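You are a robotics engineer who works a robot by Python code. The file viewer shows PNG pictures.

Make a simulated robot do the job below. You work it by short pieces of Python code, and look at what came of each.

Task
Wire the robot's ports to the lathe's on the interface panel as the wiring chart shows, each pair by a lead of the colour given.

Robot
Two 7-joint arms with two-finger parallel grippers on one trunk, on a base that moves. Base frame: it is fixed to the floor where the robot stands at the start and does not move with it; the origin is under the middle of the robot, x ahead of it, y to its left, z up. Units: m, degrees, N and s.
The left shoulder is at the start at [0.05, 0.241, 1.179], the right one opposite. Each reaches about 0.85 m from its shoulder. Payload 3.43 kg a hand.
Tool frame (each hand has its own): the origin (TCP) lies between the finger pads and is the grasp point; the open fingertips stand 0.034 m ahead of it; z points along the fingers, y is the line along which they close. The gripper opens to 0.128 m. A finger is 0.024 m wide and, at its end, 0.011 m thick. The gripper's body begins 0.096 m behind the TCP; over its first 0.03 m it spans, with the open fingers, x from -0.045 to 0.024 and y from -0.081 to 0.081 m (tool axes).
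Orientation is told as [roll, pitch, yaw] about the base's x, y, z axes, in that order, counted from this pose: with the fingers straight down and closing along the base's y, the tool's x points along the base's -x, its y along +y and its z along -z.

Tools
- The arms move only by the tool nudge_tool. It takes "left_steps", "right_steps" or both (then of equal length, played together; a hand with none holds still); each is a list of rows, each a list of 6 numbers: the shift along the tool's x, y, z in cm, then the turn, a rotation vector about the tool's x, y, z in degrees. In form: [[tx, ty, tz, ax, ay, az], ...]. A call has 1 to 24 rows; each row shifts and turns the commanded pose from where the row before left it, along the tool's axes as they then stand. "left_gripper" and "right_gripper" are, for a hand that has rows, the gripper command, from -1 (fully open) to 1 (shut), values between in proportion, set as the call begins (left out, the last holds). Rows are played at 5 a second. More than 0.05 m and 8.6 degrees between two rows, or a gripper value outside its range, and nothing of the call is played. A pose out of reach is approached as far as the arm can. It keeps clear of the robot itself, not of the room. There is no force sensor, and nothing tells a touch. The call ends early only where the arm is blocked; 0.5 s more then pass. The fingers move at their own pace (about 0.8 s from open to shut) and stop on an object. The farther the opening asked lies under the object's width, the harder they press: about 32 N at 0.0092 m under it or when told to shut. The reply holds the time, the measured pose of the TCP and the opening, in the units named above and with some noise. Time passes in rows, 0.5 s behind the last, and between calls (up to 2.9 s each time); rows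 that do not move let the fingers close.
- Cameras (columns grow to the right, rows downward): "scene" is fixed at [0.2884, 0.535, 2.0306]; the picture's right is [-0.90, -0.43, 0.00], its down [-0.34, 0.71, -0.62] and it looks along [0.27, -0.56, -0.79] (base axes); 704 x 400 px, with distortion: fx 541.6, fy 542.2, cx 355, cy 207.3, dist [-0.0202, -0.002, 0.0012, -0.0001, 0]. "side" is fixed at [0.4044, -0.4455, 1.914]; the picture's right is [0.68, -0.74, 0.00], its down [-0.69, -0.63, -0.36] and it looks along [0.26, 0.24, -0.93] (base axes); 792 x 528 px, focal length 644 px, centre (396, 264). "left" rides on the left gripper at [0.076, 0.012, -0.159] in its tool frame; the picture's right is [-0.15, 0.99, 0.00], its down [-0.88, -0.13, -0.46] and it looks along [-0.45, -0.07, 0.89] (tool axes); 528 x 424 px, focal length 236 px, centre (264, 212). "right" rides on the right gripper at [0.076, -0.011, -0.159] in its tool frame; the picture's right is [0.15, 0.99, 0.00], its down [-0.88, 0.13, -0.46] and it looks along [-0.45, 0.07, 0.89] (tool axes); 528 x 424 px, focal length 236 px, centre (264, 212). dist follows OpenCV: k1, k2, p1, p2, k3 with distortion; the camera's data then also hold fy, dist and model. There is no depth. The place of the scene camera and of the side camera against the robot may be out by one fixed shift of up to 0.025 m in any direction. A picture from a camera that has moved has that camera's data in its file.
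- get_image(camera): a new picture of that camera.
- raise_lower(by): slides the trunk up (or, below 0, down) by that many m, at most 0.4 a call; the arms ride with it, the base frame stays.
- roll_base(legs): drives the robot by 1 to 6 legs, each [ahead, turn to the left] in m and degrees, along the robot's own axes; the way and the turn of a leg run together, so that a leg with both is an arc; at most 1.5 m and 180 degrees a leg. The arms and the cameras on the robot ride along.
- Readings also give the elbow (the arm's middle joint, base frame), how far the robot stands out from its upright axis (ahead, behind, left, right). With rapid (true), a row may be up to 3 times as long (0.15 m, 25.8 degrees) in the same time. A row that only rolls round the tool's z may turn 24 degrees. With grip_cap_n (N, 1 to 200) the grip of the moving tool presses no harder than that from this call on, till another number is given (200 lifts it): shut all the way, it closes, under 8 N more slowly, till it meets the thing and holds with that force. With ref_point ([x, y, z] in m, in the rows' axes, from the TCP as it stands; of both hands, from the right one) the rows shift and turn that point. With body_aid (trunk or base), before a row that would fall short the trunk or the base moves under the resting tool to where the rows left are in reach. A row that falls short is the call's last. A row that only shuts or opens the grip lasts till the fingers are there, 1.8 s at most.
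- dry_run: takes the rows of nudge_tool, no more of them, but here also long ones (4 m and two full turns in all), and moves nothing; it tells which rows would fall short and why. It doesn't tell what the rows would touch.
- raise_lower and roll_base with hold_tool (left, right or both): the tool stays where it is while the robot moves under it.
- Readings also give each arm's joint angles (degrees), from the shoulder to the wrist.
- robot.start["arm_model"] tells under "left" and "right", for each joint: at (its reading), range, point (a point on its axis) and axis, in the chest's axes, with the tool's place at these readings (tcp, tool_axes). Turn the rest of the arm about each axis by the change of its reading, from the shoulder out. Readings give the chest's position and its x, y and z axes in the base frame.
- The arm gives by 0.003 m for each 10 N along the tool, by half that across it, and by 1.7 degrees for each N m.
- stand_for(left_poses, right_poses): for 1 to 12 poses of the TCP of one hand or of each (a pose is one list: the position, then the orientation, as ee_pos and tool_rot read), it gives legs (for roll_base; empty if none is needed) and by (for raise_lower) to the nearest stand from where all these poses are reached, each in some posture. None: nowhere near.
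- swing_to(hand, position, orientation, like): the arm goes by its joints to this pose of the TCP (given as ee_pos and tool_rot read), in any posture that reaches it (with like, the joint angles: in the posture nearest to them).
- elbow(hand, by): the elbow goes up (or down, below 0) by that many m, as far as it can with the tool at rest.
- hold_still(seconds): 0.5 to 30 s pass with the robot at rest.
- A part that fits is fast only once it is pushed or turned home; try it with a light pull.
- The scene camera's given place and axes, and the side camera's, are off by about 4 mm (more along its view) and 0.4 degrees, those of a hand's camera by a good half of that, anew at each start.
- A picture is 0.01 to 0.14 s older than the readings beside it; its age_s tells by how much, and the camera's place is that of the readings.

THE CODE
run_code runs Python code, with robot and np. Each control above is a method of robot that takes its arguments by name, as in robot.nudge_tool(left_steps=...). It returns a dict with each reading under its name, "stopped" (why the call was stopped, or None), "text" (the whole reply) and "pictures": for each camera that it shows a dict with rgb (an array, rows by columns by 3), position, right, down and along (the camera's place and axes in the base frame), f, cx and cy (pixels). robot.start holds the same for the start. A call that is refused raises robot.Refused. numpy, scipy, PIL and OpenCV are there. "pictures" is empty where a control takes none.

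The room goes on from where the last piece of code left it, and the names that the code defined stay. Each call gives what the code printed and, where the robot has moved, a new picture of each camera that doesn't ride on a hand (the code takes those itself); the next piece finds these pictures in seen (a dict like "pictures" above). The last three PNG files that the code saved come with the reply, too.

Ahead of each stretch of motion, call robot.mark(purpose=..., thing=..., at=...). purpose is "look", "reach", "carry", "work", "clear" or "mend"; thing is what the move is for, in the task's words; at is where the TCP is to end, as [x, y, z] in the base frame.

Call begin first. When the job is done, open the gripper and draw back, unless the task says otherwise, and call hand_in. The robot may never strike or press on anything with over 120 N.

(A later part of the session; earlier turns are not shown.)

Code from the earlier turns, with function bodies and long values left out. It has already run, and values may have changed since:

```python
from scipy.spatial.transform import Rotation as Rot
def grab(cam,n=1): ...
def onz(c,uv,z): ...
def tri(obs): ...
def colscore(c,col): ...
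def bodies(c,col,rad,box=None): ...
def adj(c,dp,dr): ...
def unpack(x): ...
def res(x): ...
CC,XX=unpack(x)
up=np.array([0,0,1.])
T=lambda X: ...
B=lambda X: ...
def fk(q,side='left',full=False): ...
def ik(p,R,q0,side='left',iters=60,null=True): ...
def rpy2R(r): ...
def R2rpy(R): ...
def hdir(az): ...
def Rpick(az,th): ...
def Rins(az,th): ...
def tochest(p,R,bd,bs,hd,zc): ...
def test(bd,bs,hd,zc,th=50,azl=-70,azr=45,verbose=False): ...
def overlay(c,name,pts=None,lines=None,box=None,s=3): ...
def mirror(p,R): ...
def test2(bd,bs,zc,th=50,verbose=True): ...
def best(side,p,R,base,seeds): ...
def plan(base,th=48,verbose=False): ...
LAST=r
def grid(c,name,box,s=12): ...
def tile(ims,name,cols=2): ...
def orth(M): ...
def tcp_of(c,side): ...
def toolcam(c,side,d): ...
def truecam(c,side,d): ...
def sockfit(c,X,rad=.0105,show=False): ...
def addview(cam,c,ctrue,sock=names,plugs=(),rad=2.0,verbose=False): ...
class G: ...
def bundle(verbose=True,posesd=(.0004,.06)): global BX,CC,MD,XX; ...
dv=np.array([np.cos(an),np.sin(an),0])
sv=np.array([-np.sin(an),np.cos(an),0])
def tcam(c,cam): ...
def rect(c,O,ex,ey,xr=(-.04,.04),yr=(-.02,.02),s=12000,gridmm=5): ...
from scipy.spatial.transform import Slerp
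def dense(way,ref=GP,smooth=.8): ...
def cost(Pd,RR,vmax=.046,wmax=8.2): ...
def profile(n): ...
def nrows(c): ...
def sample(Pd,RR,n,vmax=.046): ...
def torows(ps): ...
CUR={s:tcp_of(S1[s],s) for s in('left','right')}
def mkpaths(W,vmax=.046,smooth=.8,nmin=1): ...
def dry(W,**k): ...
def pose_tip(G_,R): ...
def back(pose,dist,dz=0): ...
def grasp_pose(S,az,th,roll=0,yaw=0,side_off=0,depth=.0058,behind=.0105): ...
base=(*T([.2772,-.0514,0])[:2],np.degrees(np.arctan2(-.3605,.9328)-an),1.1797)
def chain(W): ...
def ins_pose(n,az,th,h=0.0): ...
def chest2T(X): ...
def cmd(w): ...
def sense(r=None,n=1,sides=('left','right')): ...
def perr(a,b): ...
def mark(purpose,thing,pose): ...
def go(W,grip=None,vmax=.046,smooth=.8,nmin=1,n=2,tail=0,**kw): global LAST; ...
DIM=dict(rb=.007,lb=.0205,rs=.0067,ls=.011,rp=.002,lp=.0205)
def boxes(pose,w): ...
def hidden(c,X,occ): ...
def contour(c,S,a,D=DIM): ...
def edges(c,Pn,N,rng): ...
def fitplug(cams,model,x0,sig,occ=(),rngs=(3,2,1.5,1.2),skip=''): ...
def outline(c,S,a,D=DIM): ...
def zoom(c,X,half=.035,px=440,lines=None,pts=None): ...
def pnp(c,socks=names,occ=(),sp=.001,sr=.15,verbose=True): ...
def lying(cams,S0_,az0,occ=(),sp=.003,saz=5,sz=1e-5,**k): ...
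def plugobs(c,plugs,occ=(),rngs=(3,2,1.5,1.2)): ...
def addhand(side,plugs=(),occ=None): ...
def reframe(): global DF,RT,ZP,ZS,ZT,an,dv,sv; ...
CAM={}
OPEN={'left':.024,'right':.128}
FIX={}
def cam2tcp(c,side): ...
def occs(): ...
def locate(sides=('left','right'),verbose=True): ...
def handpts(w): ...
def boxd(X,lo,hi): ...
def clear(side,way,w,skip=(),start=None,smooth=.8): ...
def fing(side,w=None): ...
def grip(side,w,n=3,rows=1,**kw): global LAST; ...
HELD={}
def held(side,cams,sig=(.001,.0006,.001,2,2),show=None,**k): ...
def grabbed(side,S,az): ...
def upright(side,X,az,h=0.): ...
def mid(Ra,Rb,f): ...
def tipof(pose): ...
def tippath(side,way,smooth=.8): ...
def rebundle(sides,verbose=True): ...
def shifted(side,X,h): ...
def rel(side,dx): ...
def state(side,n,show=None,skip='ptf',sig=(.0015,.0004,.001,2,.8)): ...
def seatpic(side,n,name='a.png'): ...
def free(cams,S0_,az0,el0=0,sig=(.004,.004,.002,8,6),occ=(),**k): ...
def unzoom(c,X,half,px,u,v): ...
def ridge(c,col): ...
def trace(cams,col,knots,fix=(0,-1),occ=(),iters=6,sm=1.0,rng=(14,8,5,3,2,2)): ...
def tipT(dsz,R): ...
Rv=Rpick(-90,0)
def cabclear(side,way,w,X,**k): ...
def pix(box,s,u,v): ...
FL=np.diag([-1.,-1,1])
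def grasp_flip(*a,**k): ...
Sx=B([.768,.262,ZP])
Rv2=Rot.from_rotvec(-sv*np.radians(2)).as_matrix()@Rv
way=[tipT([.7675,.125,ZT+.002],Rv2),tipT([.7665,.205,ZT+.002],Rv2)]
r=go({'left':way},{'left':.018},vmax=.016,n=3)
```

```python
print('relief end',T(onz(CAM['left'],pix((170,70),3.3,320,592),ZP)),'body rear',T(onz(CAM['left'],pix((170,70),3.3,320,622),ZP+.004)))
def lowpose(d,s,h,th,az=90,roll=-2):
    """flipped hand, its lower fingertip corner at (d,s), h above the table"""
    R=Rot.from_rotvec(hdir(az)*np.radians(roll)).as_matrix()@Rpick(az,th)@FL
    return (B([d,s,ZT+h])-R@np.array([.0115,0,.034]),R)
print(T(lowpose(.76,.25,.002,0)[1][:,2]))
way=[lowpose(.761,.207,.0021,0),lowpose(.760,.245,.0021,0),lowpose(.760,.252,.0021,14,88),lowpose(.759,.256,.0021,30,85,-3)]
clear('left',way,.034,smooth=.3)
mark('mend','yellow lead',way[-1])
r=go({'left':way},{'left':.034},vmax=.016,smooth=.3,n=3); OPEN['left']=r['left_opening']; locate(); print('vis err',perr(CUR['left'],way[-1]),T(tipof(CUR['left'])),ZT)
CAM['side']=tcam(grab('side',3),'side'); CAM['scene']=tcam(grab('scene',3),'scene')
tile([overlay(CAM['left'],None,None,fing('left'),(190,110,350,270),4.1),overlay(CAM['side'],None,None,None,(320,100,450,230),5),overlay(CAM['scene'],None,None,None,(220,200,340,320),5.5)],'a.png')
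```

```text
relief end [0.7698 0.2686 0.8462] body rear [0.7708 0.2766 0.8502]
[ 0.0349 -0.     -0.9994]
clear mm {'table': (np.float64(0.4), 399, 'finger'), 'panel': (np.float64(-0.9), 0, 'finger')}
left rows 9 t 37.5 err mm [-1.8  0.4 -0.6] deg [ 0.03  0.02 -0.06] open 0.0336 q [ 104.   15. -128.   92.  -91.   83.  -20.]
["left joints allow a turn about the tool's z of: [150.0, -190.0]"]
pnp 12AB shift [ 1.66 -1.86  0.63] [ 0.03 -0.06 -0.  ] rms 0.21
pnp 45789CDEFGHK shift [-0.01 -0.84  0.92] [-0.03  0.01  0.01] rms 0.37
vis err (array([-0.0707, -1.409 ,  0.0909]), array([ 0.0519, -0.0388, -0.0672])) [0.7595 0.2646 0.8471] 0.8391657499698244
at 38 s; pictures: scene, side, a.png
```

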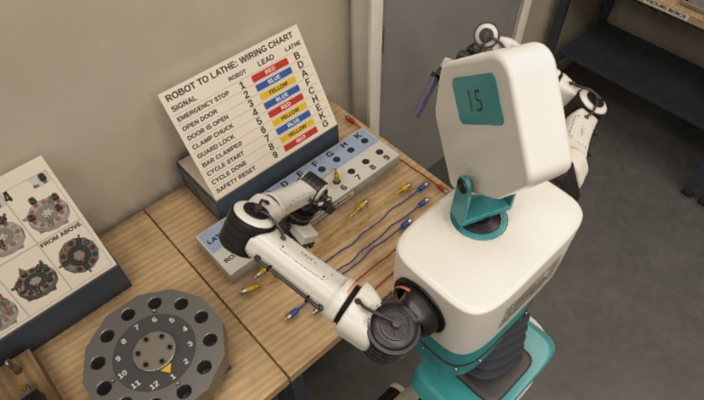

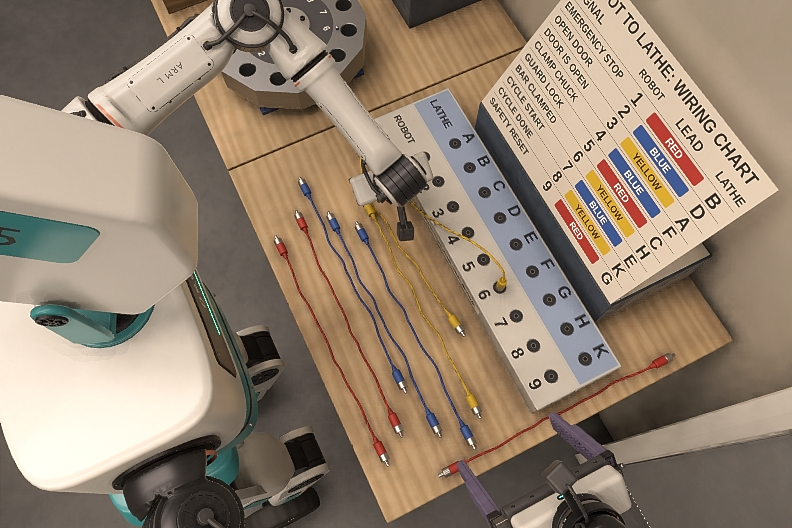

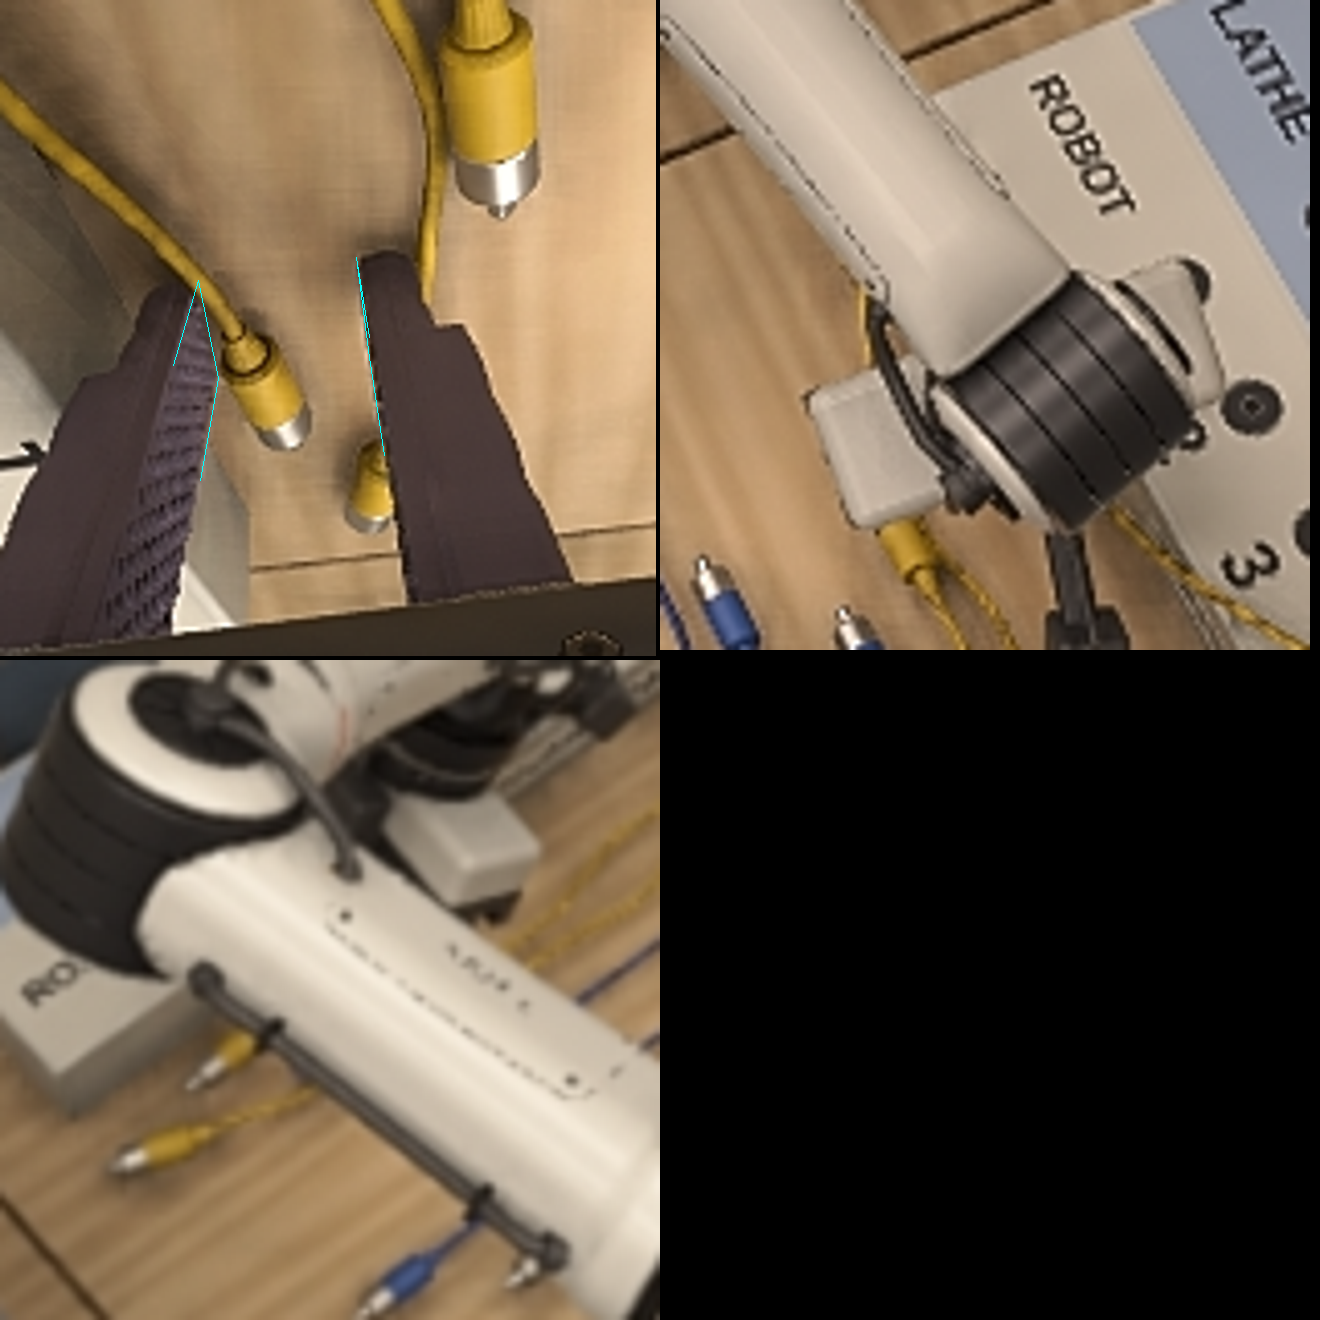

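```python
Sg,e=tri([(CAM['left'],pix((190,110),4.1,280,410)),(CAM['scene'],pix((220,200),5.5,222,1062-660))]); print(T(Sg),e)
CAM['scene']['skip']='br'
S,a,x=free([CAM['left'],CAM['scene']],B([*T(Sg)[:2],ZP+.0005]),97,sig=(.003,.003,.001,6,3),occ=occs())
tile([zoom(CAM[k],S,.04,660,lines=outline(CAM[k],S,a)) for k in('left','scene')],'a.png')
az=x[3]; Sf=S.copy(); Sf[2]=ZP
for th,yaw,roll,so in((42,-8,-3,-.008),(40,-10,-3,-.007)):
    gf=grasp_flip(Sf,az,th,roll=roll,yaw=yaw,side_off=so,depth=.0046); clear('left',[gf],.0336); print(T(gf[0]+gf[1]@np.array([.0115,0,.034])), gf[1].T@(Sf-gf[0]),gf[1].T@a)
rect(CAM['left'],B([.76,.28,ZP]),-sv,-dv,(-.1,.08),(-.04,.06),7000,10).save('b.png')
```

```text
[0.7686 0.297  0.8483] [np.float64(2.9226683983708418e-05), np.float64(2.922668398363901e-05)]
plug [ 0.7703  0.2971  0.8464 93.5047  1.3441] n 58 49 sd [0.0002 0.0004 0.0002 1.0036 1.5126]
clear mm {'table': (np.float64(0.5), 0, 'finger'), 'panel': (np.float64(2.4), 399, 'finger')}
[0.7632 0.2866 0.8416] [ 0.0005 -0.0065  0.0382] [-0.7563  0.1377  0.6396]
clear mm {'table': (np.float64(0.5), 8, 'finger'), 'panel': (np.float64(1.2), 399, 'finger')}
[0.7642 0.2866 0.8416] [ 0.0002 -0.0051  0.0378] [-0.7751  0.1721  0.6079]
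at 38 s; pictures: a.png, b.png
```

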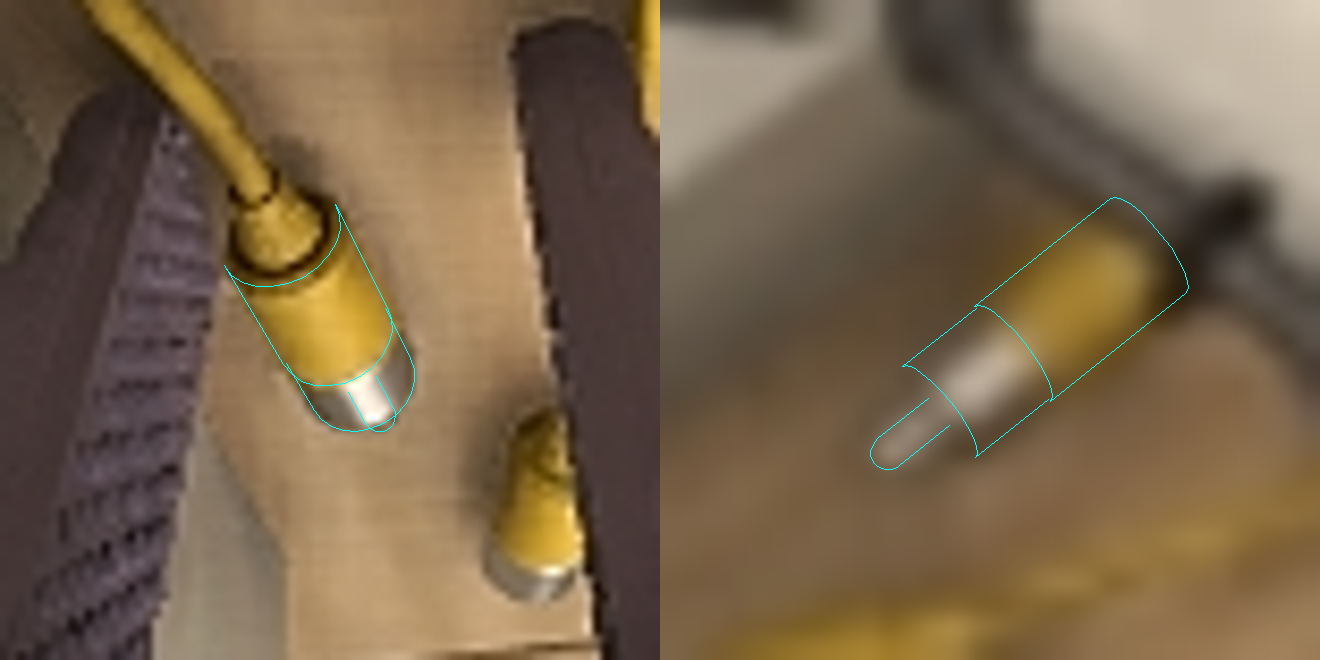

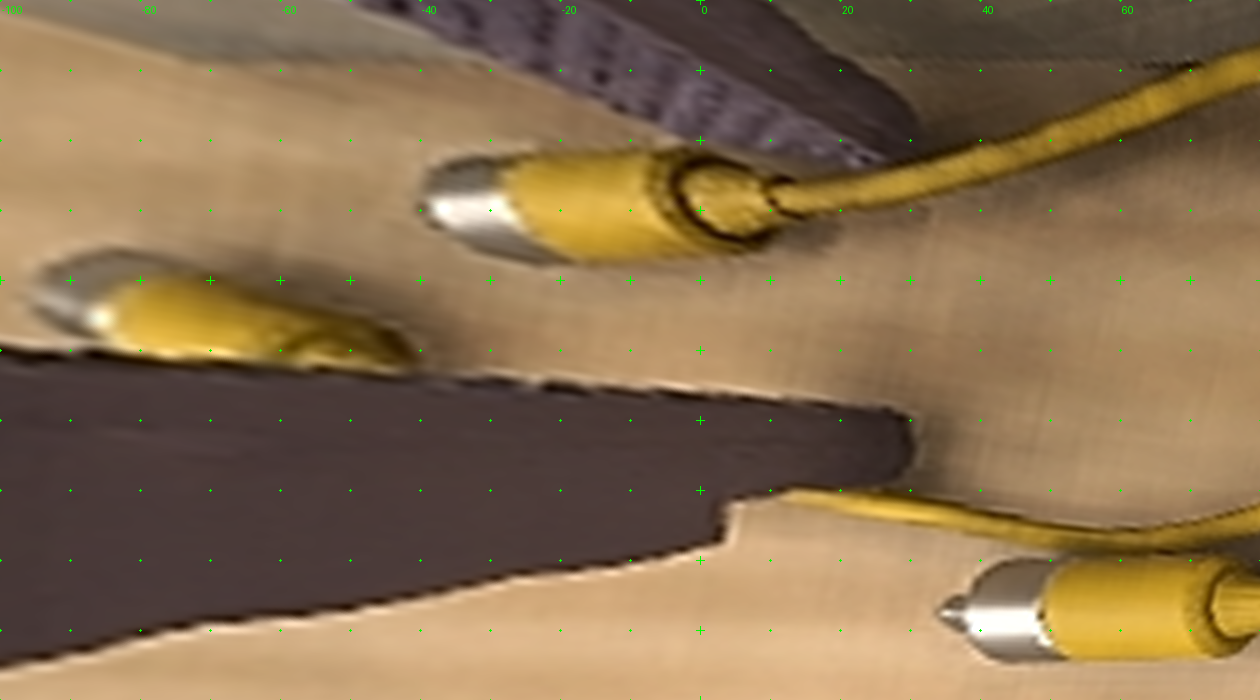

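```python
gf=grasp_flip(Sf,az,42,roll=-3,yaw=-8,side_off=-.0075,depth=.0047)
way=[rel('left',dv*.0042+sv*.001),gf]
clear('left',way,.0336,smooth=.05)
mark('reach','yellow lead',gf)
r=go({'left':way},vmax=.007,smooth=.05,n=3); locate(); print('vis err',perr(CUR['left'],gf))
CAM['scene']=tcam(grab('scene',3),'scene'); CAM['scene']['skip']='br'
S,a,x=free([CAM['left']],Sf,az,sig=(.003,.003,.0004,6,1.5),occ=occs()); print(CUR['left'][1].T@(S-CUR['left'][0]))
tile([zoom(CAM[k],S,.045,660,lines=outline(CAM[k],S,a)+fing('left')) for k in('left','scene')],'a.png')
```

```text
clear mm {'table': (np.float64(0.5), 160, 'finger'), 'panel': (np.float64(1.9), 399, 'finger')}
left rows 5 t 39.2 err mm [-0.7  2.6 -1.4] deg [ 0.19 -0.05 -0.12] open 0.0336 q [ 101.   10. -131.   88.  -94.   91.  -19.]
["left joints allow a turn about the tool's z of: [150.0, -190.0]"]
pnp 12A shift [ 1.23 -3.8   0.84] [-0.03 -0.02  0.11] rms 0.25
pnp 45789CDEFGHK shift [-0.06 -0.72  0.89] [-0.04 -0.    0.01] rms 0.36
vis err (array([ 0.1889, -1.2077, -0.5941]), array([ 0.1652, -0.0645, -0.008 ]))
plug [ 0.7707  0.2974  0.8464 92.5235  0.9948] n 35 33 sd [0.0002 0.0008 0.0004 0.9077 1.1561]
[-0.0012 -0.0061  0.0386]
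at 39 s; pictures: scene, side, a.png
```

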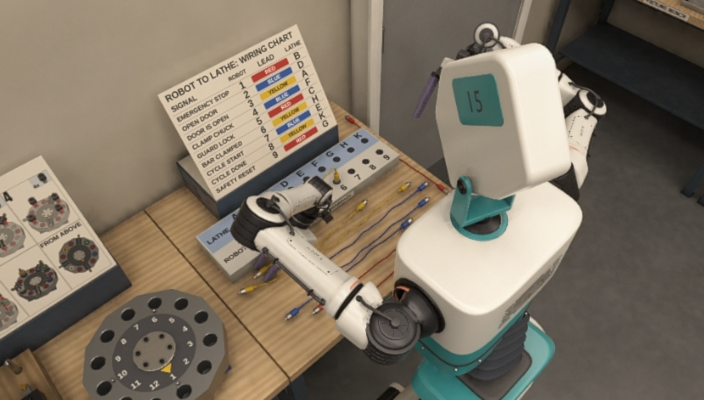

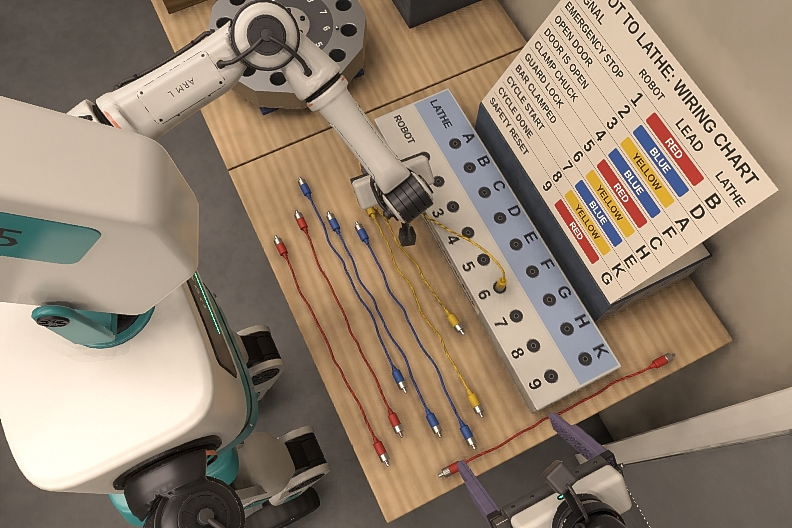

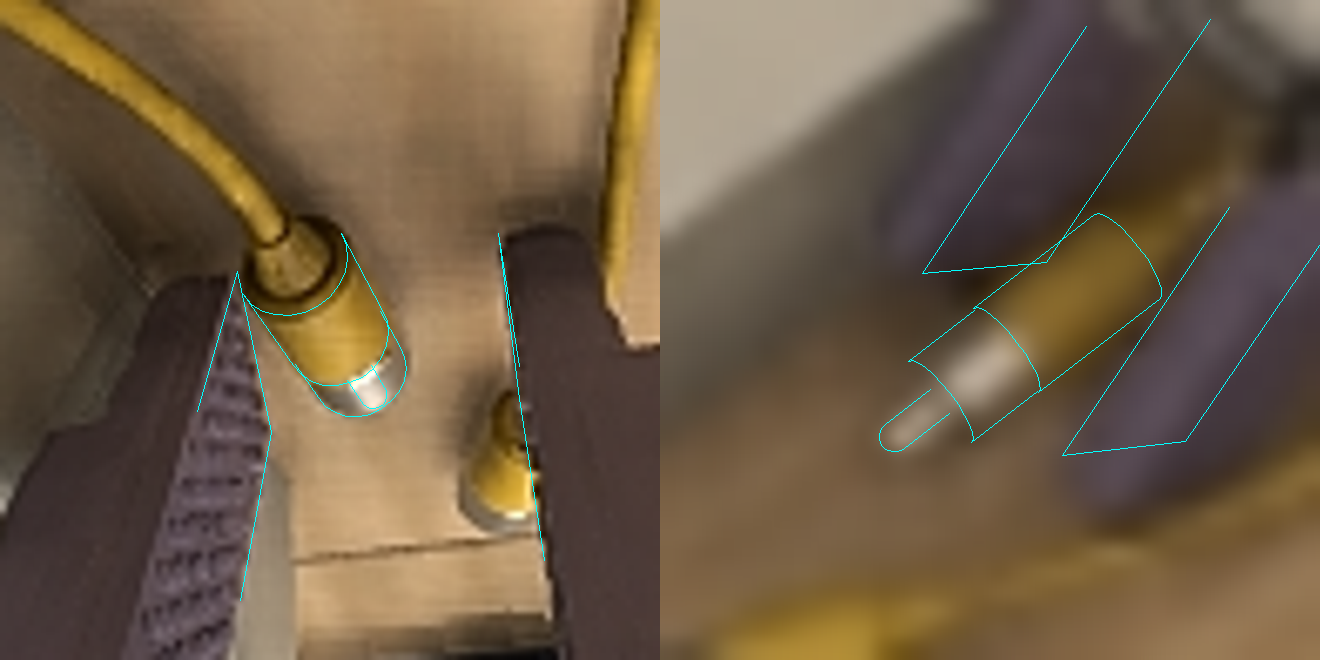

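```python
grip('left',0); locate(); print('vis err',perr(CUR['left'],gf))
grabbed('left',B([*T(S)[:2],ZP]),az); print(HELD)
CAM['scene']=tcam(grab('scene',3),'scene'); CAM['scene']['skip']='br'
S3,a3=held('left',[CAM['left'],CAM['scene']],sig=(.001,.0004,.0006,1.5,.8),show='a.png'); print(T(S3),T(a3))
def upright(side,X,az,h=0.):
    S_,a_=HELD[side]; R=Rins(az,np.degrees(np.arctan2(a_[2],abs(a_[0]))))
    if a_[0]<0: R=R@FL
    v=np.cross(R@a_,-up); R=Rot.from_rotvec(v).as_matrix()@R
    return (X+up*h-R@(S_+a_*DIM['lp']),R)
def handhand(W,w=None):
    PS=mkpaths(W); n=len(list(PS.values())[0]); best_=1
    from scipy.spatial import cKDTree
    for i in range(n):
        X=[]
        for s in('left','right'):
            p,R=PS[s][i] if s in PS else CUR[s]; H=handpts(OPEN[s])[0]
            H=np.r_[H,[(.055*np.cos(t),.055*np.sin(t),z) for t in np.arange(0,6.2,.5) for z in(-.18,-.22,-.26,-.29)]]; X.append(p+H@R.T)
        best_=min(best_,cKDTree(X[0]).query(X[1])[0].min())
    print('hand to hand',round(best_*1e3))
H=upright('left',XX['H'],-20,.014); Ra=CUR['left'][1]; G0=T(tipof(CUR['left'])); G1=T(tipof(H))
way=[tipT(G0+[-.006,-.018,.035],mid(Ra,H[1],.03)),tipT([.755,.12,.95],mid(Ra,H[1],.45)),tipT([.765,-.07,.975],mid(Ra,H[1],.85)),tipT([.83,-.135,.965],H[1]),tipT(G1+[-.008,0,.02],H[1]),H]
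clear('left',way,.014); tippath('left',way); handhand({'left':way}); r=dry({'left':way})
```

```text
t 40.0 open 0.0137 None
pnp 12A shift [ 1.21 -3.8   0.86] [-0.02 -0.01  0.11] rms 0.25
pnp 45789CDEFGHK shift [-0.15 -0.75  0.88] [-0.03 -0.    0.01] rms 0.36
vis err (array([ 0.1956, -1.1828, -0.5949]), array([ 0.1907, -0.0694, -0.0159]))
{'left': (array([-0.0011,  0.    ,  0.0388]), array([-0.7459,  0.    ,  0.6661]))}
held: change [-0.45 -0.21  0.33 -0.42 -0.  ] sd [0.46 0.19 0.3  1.1  0.67] n 40 33 S [-0.001  -0.0002  0.0382] pitch 138.7 ay -0.0
[0.7648 0.2975 0.8463] [0.0781 0.9968 0.0148]
clear mm {'table': (np.float64(0.5), 0, 'finger'), 'panel': (np.float64(11.4), 0, 'finger')}
pin to panel 14.0 399 pin over table 7.4
hand to hand 66
rows 17 every row is in reach
at 40 s; pictures: scene, side, a.png
```

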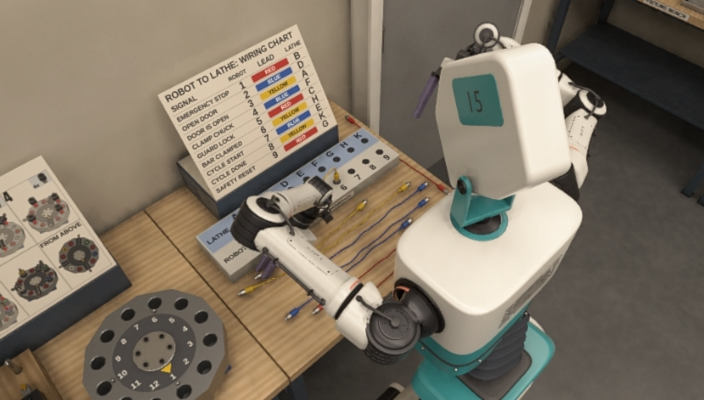

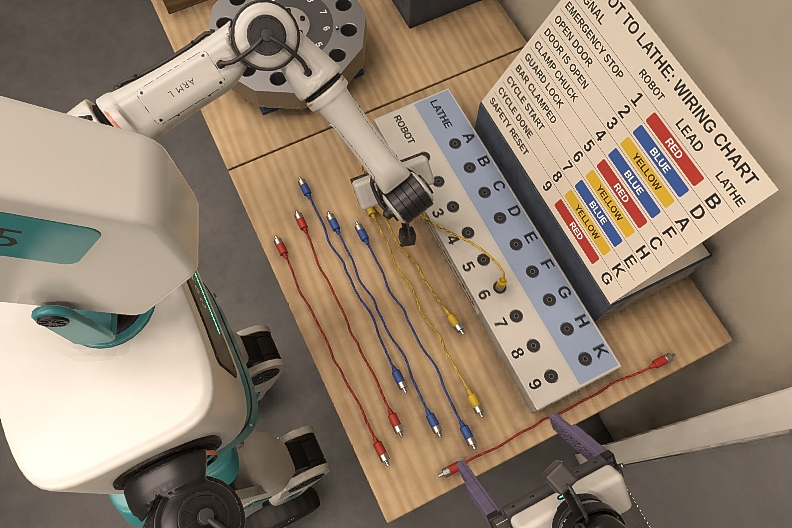

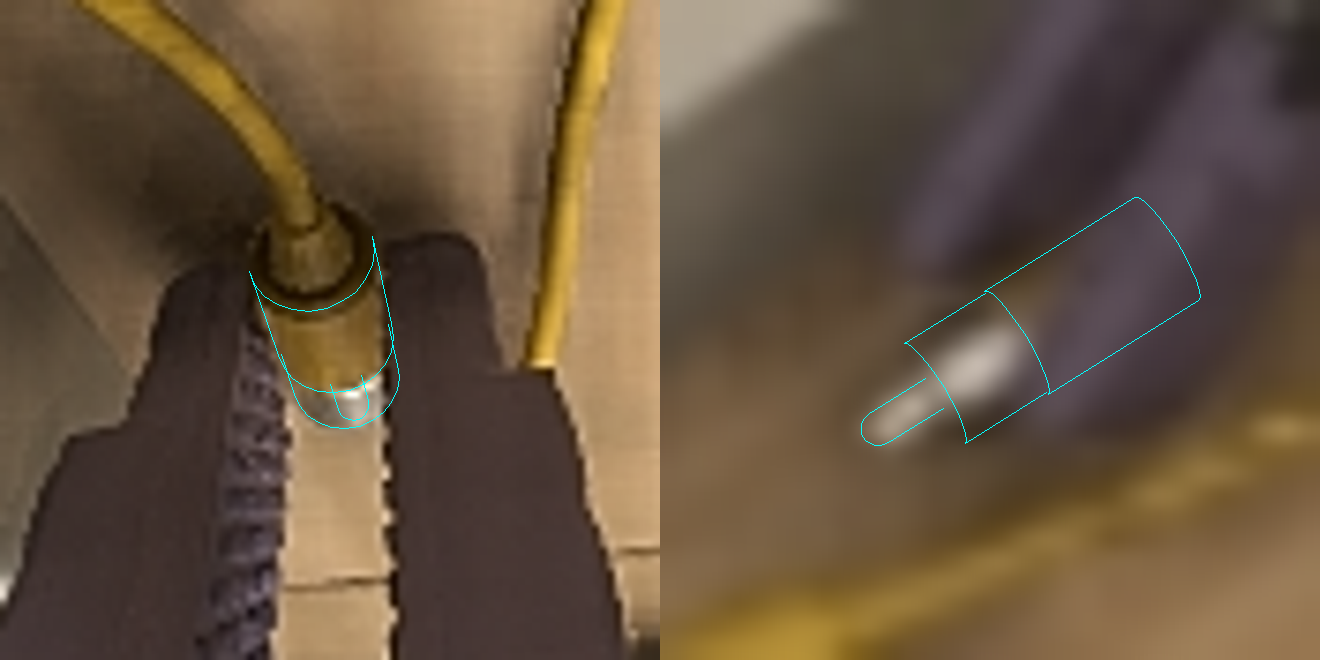

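```python
def played(side,way,start=None,vmax=.046,smooth=.8,tau=.2,nmin=1):
    """the path as the lagging arm is likely to take it"""
    d=dense([start or CUR[side]]+list(way),smooth=smooth); n=max(nmin,nrows(cost(*d,vmax)[-1])); ps=sample(*d,n,vmax)
    t=np.arange(0,n+4.01,.1); Pd=np.array([np.interp(t,np.arange(n+1),[p[0][k] for p in ps]) for k in range(3)]).T
    q=Slerp(np.arange(n+1),Rot.from_matrix(np.array([p[1] for p in ps])))(np.minimum(t,n)).as_quat()
    for i in range(1,len(q)):
        if q[i]@q[i-1]<0: q[i]*=-1
    Z=np.c_[Pd,q]; al=.02/(tau+.02)
    for i in range(1,len(Z)): Z[i]=Z[i-1]+al*(Z[i]-Z[i-1])
    Z=np.r_[Z,np.c_[Pd,q][-1:]]
    return Z[:,:3],Rot.from_quat(Z[:,3:]),np.r_[t,t[-1]]
def clear(side,way,w,skip=(),start=None,smooth=.8,vmax=.046,nmin=1):
    Pd,RR,tt=played(side,way,start,vmax,smooth,nmin=nmin); H,nf=handpts(w); o={}
    if side in HELD and start is None: S_,a_=HELD[side]; H=np.r_[H,[S_+a_*DIM['lp']]]
    for i in list(range(0,len(Pd),2))+[len(Pd)-1]:
        X=T(Pd[i]+RR[i].apply(H)); ds={'table':X[:,2]-ZT,'panel':boxd(X,(DF,-.232,.5),(DF+.157,.364,ZS))}
        ds['chart']=np.where((X[:,1]>-.15)&(X[:,1]<.28),np.where(X[:,2]<.94,.962-X[:,0],(.962-X[:,0])*.866+(X[:,2]-.94)*.5),1)
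        for n in FIX:
            if n in skip: continue
            t=T(XX[n]); ds['plug'+n]=np.hypot(np.maximum(np.hypot(X[:,0]-t[0],X[:,1]-t[1])-.007,0),np.maximum(X[:,2]-ZS-.042,0))
        for k,d in ds.items():
            j=d.argmin()
            if k not in o or d[j]<o[k][0]: o[k]=(d[j],tt[i],'finger' if j<nf else 'pin' if j==len(handpts(w)[0]) else 'body')
    print('clear mm',{k:(round(float(v[0])*1e3,1),round(float(v[1]),1),v[2]) for k,v in o.items() if v[0]<.02}); return o
clear('left',way,.014,vmax=.04)
mark('carry','yellow lead to lathe port H',H)
r=go({'left':way},vmax=.04,n=4); locate(); print('vis err',perr(CUR['left'],H))
CAM['side']=tcam(grab('side',3),'side')
S3,a3=held('left',[CAM['left'],CAM['right'],CAM['side']],sig=(.001,.0004,.001,2,.8),show='a.png'); print(T(S3+a3*DIM['lp']-XX['H']),T(a3))
overlay(CAM['left'],'b.png',None,None,(60,20,480,290),3.2); overlay(CAM['right'],'c.png',None,None,(180,0,440,220),5)
```

```text
clear mm {'table': (0.5, 0.0, 'finger'), 'panel': (11.4, 0.0, 'finger')}
left rows 18 t 44.2 err mm [0.8 3.9 0.3] deg [ 0.08  0.15 -0.06] open 0.0137 q [  94.  -13. -112.   66. -128.   52.   82.]
["left joints allow a turn about the tool's z of: [60.0, -120.0]"]
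pnp 9FK shift [-0.92  0.01  0.33] [-0.01  0.05  0.05] rms 0.36
pnp 89HK shift [-0.15 -0.62  0.61] [-0.03 -0.02 -0.04] rms 0.51
vis err (array([-0.2958,  3.9752,  0.5649]), array([ 0.0726,  0.2042, -0.0099]))
held: change [-0.32  0.07  0.32  0.1   0.66] sd [0.57 0.16 0.29 1.14 0.63] n 48 42 S [-0.001  -0.      0.0377] pitch 138.6 ay 0.011
[-0.0009  0.0037  0.0148] [-0.0059 -0.0101 -0.9999]
at 44 s; pictures: scene, side, a.png, b.png, c.png
```

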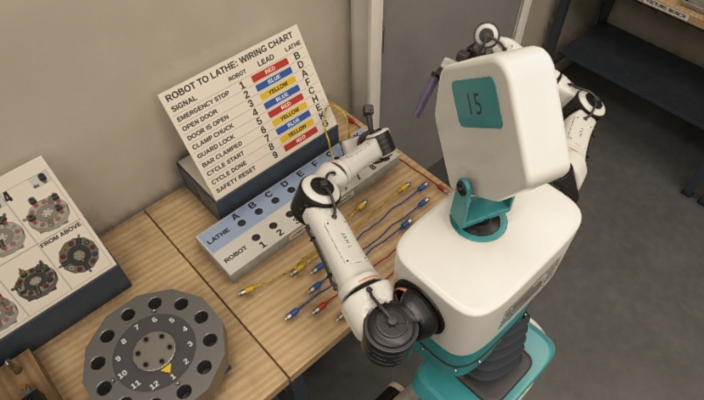

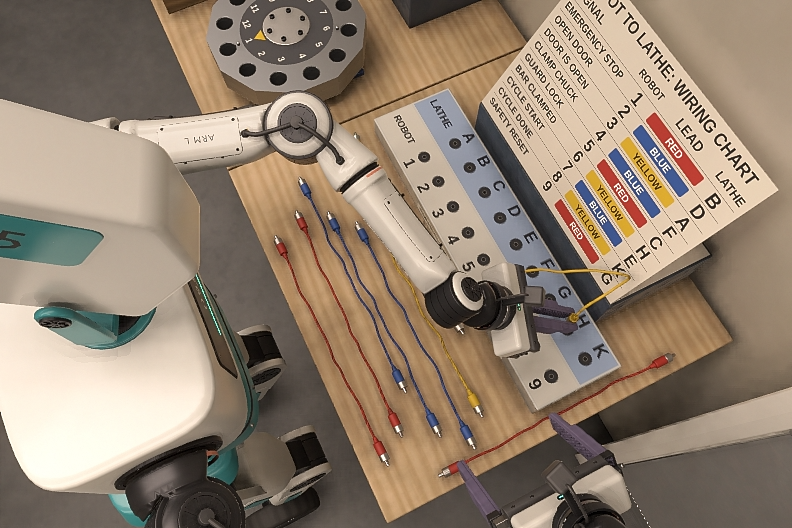

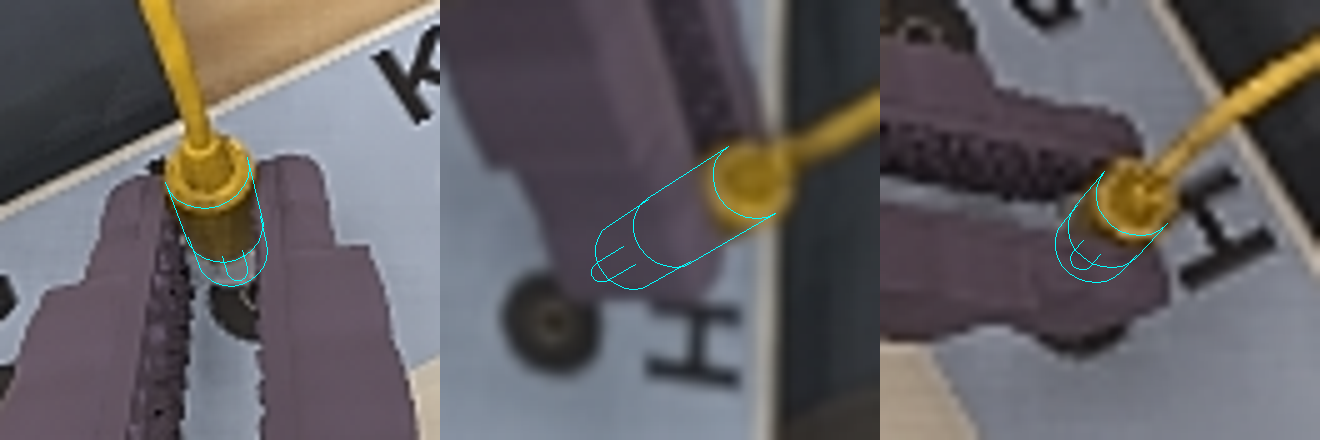

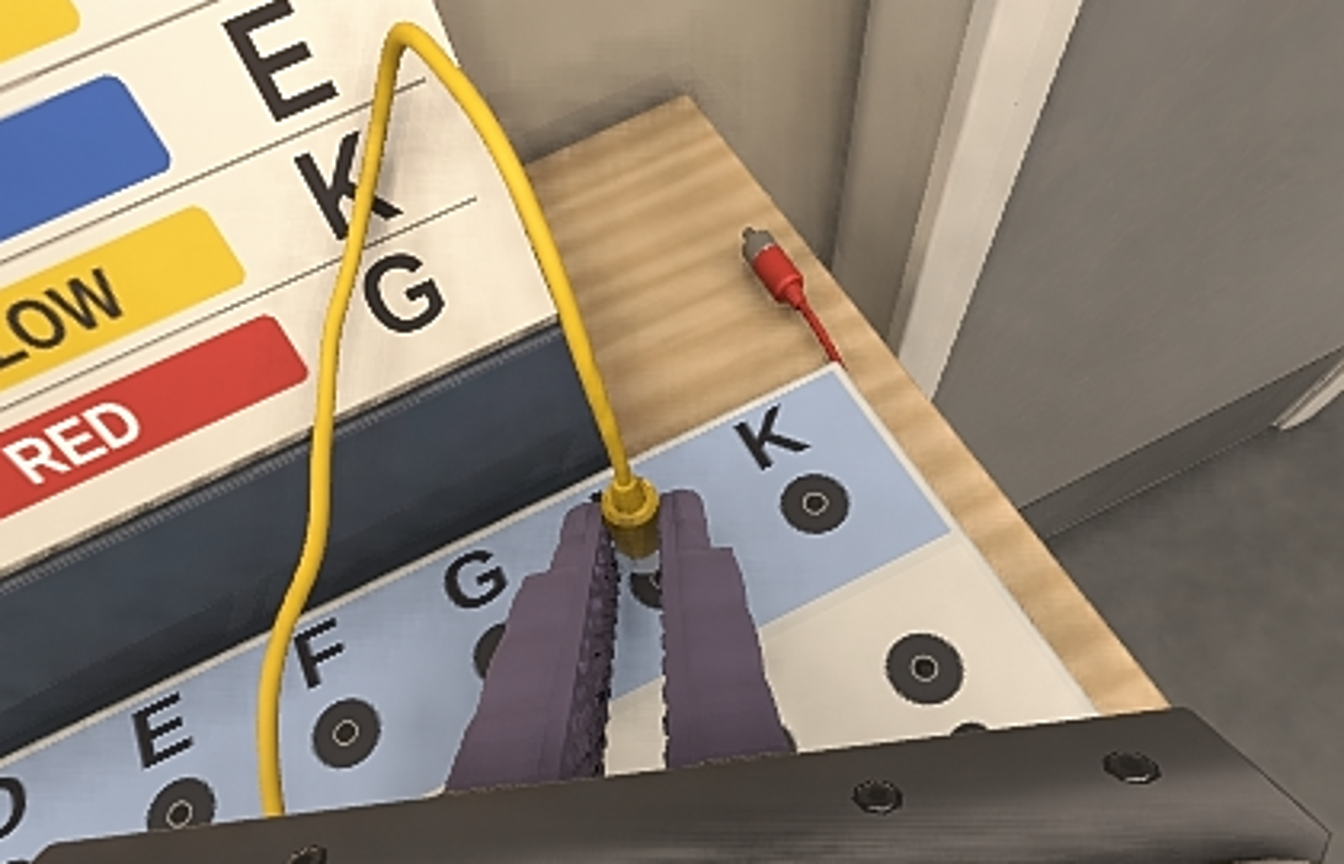

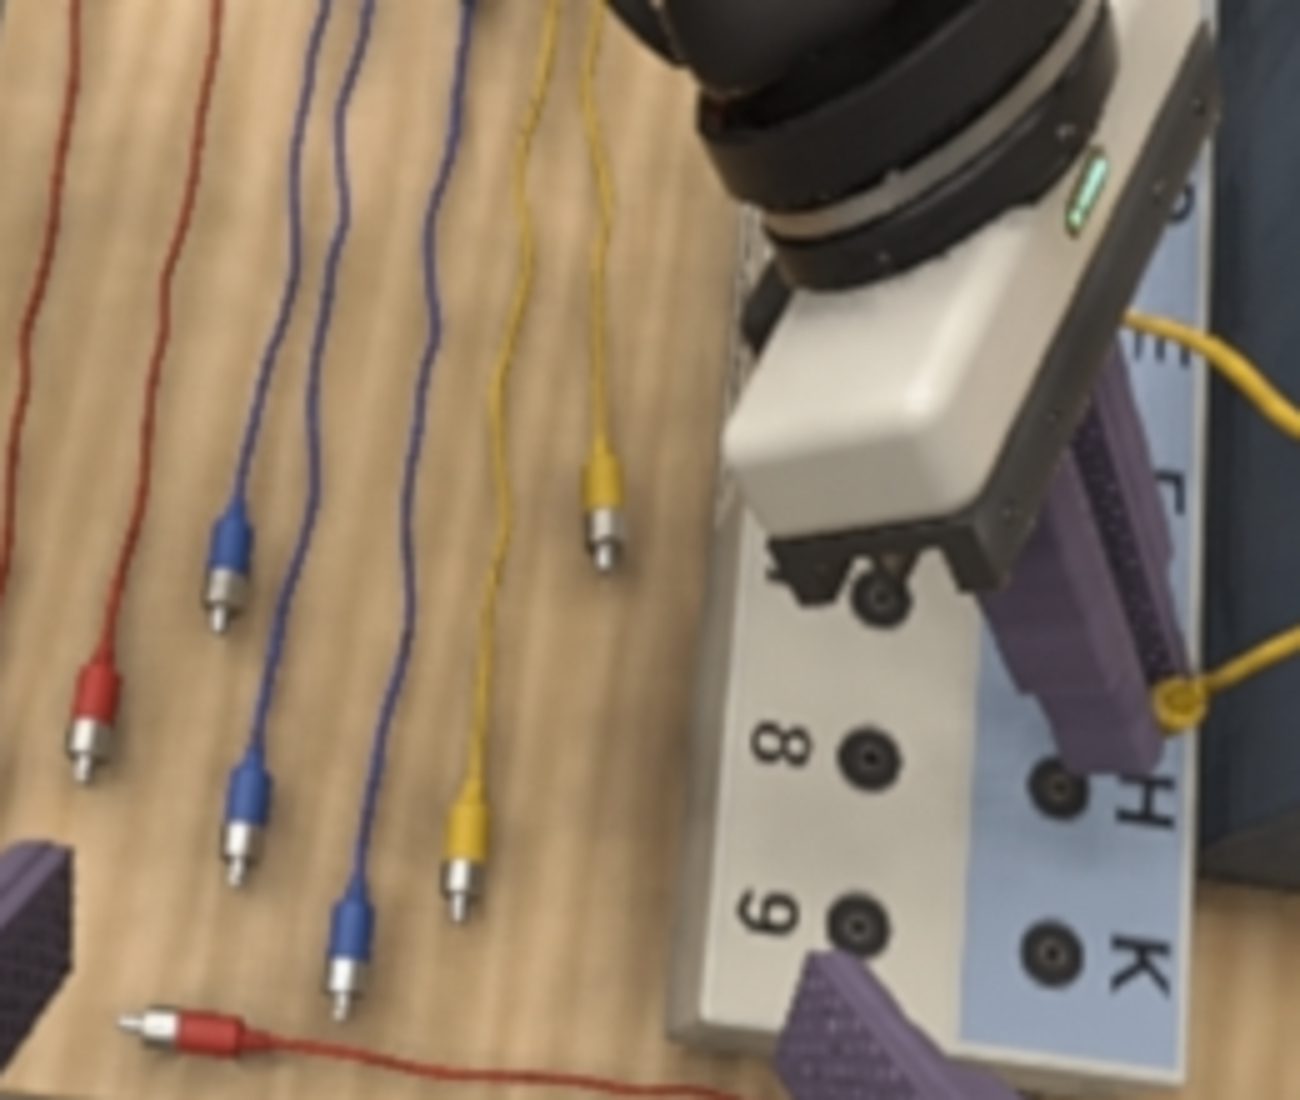

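```python
def play(side,poses,grip=None,n=3):
    global LAST
    a={side+'_steps':torows([CUR[side]]+poses)}
    if grip is not None: a[side+'_gripper']=cmd(grip)
    r=robot.nudge_tool(**a); LAST=r
    if r['stopped']: print('STOPPED',r['text'])
    sense(r,n); OPEN[side]=r[side+'_opening']; return r
def pintip(side):
    p,R=CUR[side]; S_,a_=HELD[side]; return p+R@(S_+a_*DIM['lp'])
def tool_az(side): z=T(CUR[side][1][:,2]); return np.degrees(np.arctan2(z[1],z[0]))
INS={}
def enter(side,n,what):
    t0=pintip(side); h0=t0[2]-XX[n][2]; R0_=CUR[side][1]; tg=upright(side,XX[n],tool_az(side),0.); S_,a_=HELD[side]; loc=S_+a_*DIM['lp']
    if np.degrees((Rot.from_matrix(tg[1]@R0_.T)).magnitude())<.8: R1=R0_
    else: R1=tg[1]
    hs=[h for h in(.016,.010) if h<h0-.003]+[.0055,.003,.001,-.0015,-.004]; k=len(hs)-4; ps=[]
    for i,h in enumerate(hs):
        f=min(1,(i+1)/k); R=mid(R0_,R1,f); X=XX[n]*f+t0*(1-f); X[2]=XX[n][2]+h; ps.append((X-R@loc,R))
    mark('work',what,(ps[-1][0]-up*.0055,R1)); play(side,ps); locate(verbose=False); INS[side]=dict(cmd=ps[-1],held=HELD[side])
    e=perr(CUR[side],ps[-1]); print('lag mm',np.round(e[0],1),'deg',np.round(e[1],2),'tip by hand pose',np.round(T(pintip(side)-XX[n])*1e3,2))
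    t=state(side,n,skip='pt',sig=(.001,.0004,.0006,1.5,.7)); HELD[side]=INS[side]['held']; return t
def seat(side,n,total=.0195,fwd=.0014):
    """commands the pin's tip to 'total' under the panel's face"""
    h=hdir(tool_az(side)); c=INS[side]['cmd']; S_,a_=HELD[side]; d0=XX[n][2]-(c[0]+c[1]@(S_+a_*DIM['lp']))[2]; D=(total-d0); p,R=CUR[side]; k=max(1,int(np.ceil(D/.004)))
    f0=INS[side].get('fwd',0); mv=-up*D+h*(fwd-f0); INS[side]['fwd']=fwd
    play(side,[(p+mv*(i+1)/k,R) for i in range(k)]+[(p+mv,R)],n=4); INS[side]['cmd']=(c[0]+mv,c[1]); locate(verbose=False)
    e=perr(CUR[side],INS[side]['cmd']); print('lag mm',np.round(e[0],1),'deg',np.round(e[1],2),'tip by hand pose',np.round(T(pintip(side)-XX[n])*1e3,2))
    t=state(side,n,sig=(.0015,.0003,.0005,1,.6)); INS[side]['held2']=HELD[side]; HELD[side]=INS[side]['held']; return t
def unload(side,n,pull=.001):
    c=INS[side]['cmd']; p,R=CUR[side]; S_,a_=HELD[side]; loc=S_+a_*DIM['lp']
    mv=(p+R@loc)-(c[0]+c[1]@loc); mv[:2]=-hdir(tool_az(side))[:2]*INS[side]['fwd']; mv[2]+=pull
    play(side,[(p+mv*.6,R),(p+mv,R)]); INS[side]['cmd']=(c[0]+mv,c[1]); locate(verbose=False)
    e=perr(CUR[side],INS[side]['cmd']); print('after pull: lag mm',np.round(e[0],1),'deg',np.round(e[1],2)); HELD[side]=INS[side]['held2']
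    return state(side,n,sig=(.001,.0003,.0005,1,.6))
t=enter('left','H','yellow lead into lathe port H')
p,R=CUR['left']; S_,a_=HELD['left']
tile([zoom(CAM[k],XX['H']+up*.012,.035,440,lines=outline(CAM[k],p+R@S_,R@a_)) for k in('left','right','side')],'a.png',3)
```

```text
lag mm [-0.5 -0.4  1.8] deg [ 0.03 -0.37  0.06] tip by hand pose [-0.2  -0.35 -2.05]
held: change [-0.2  -0.3   0.1  -0.69 -0.86] sd [0.54 0.18 0.24 0.94 0.6 ] n 46 41 S [-0.001  -0.0005  0.0374] pitch 139.3 ay -0.004
pin tip - port H [-0.39  0.54 -1.85] axis [-0.006  0.009 -1.   ]
at 46 s; pictures: scene, side, a.png
```

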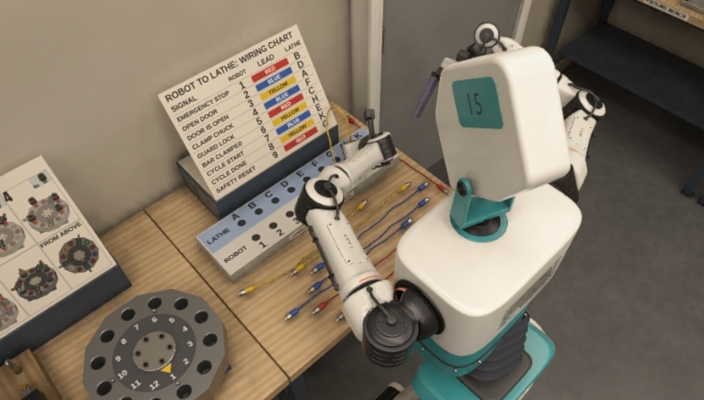

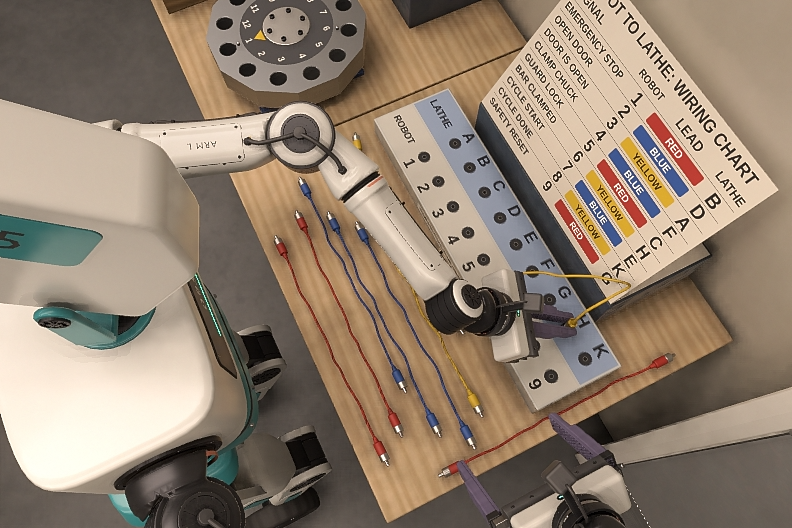

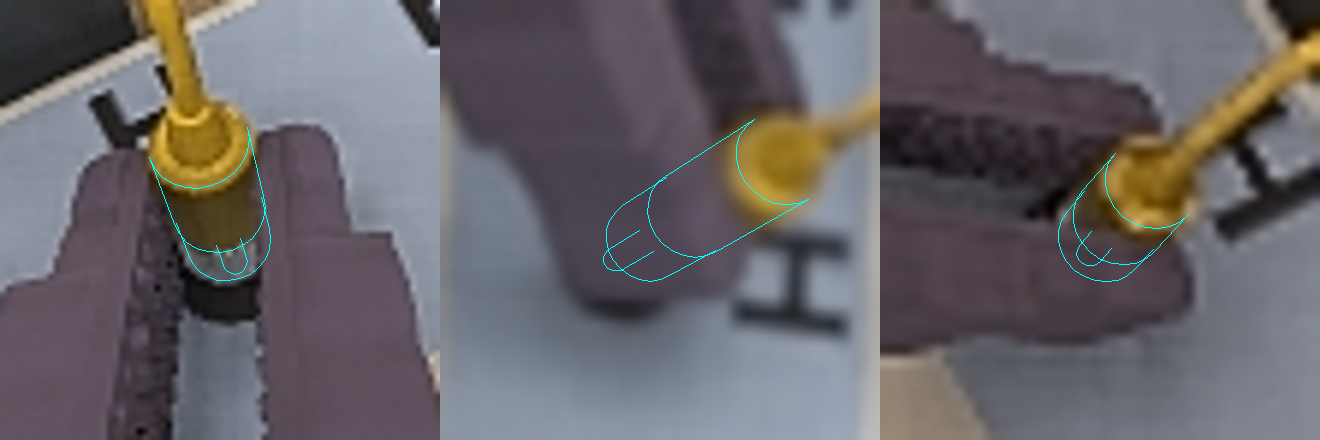

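```python
t=seat('left','H',total=.019)
def seatpics(side,n,name='a.png'):
    other='left' if side=='right' else 'right'
    tile([zoom(CAM[k],XX[n]+up*.012,.033,440,lines=outline(CAM[k],XX[n]+up*DIM['ls'],-up)) for k in(side,other,'side')],name,3)
seatpics('left','H')
```

```text
lag mm [-2.1  0.2  9.3] deg [-0.19 -0.9   0.09] tip by hand pose [-0.04 -0.43 -9.28]
held: change [-0.55  0.02  0.15 -0.36  0.07] sd [0.58 0.15 0.28 0.84 0.5 ] n 47 38 S [-0.0007  0.      0.0372] pitch 138.9 ay 0.013
pin tip - port H [-0.38 -0.36 -8.73] axis [ 0.003 -0.012 -1.   ]
at 47 s; pictures: scene, side, a.png
```

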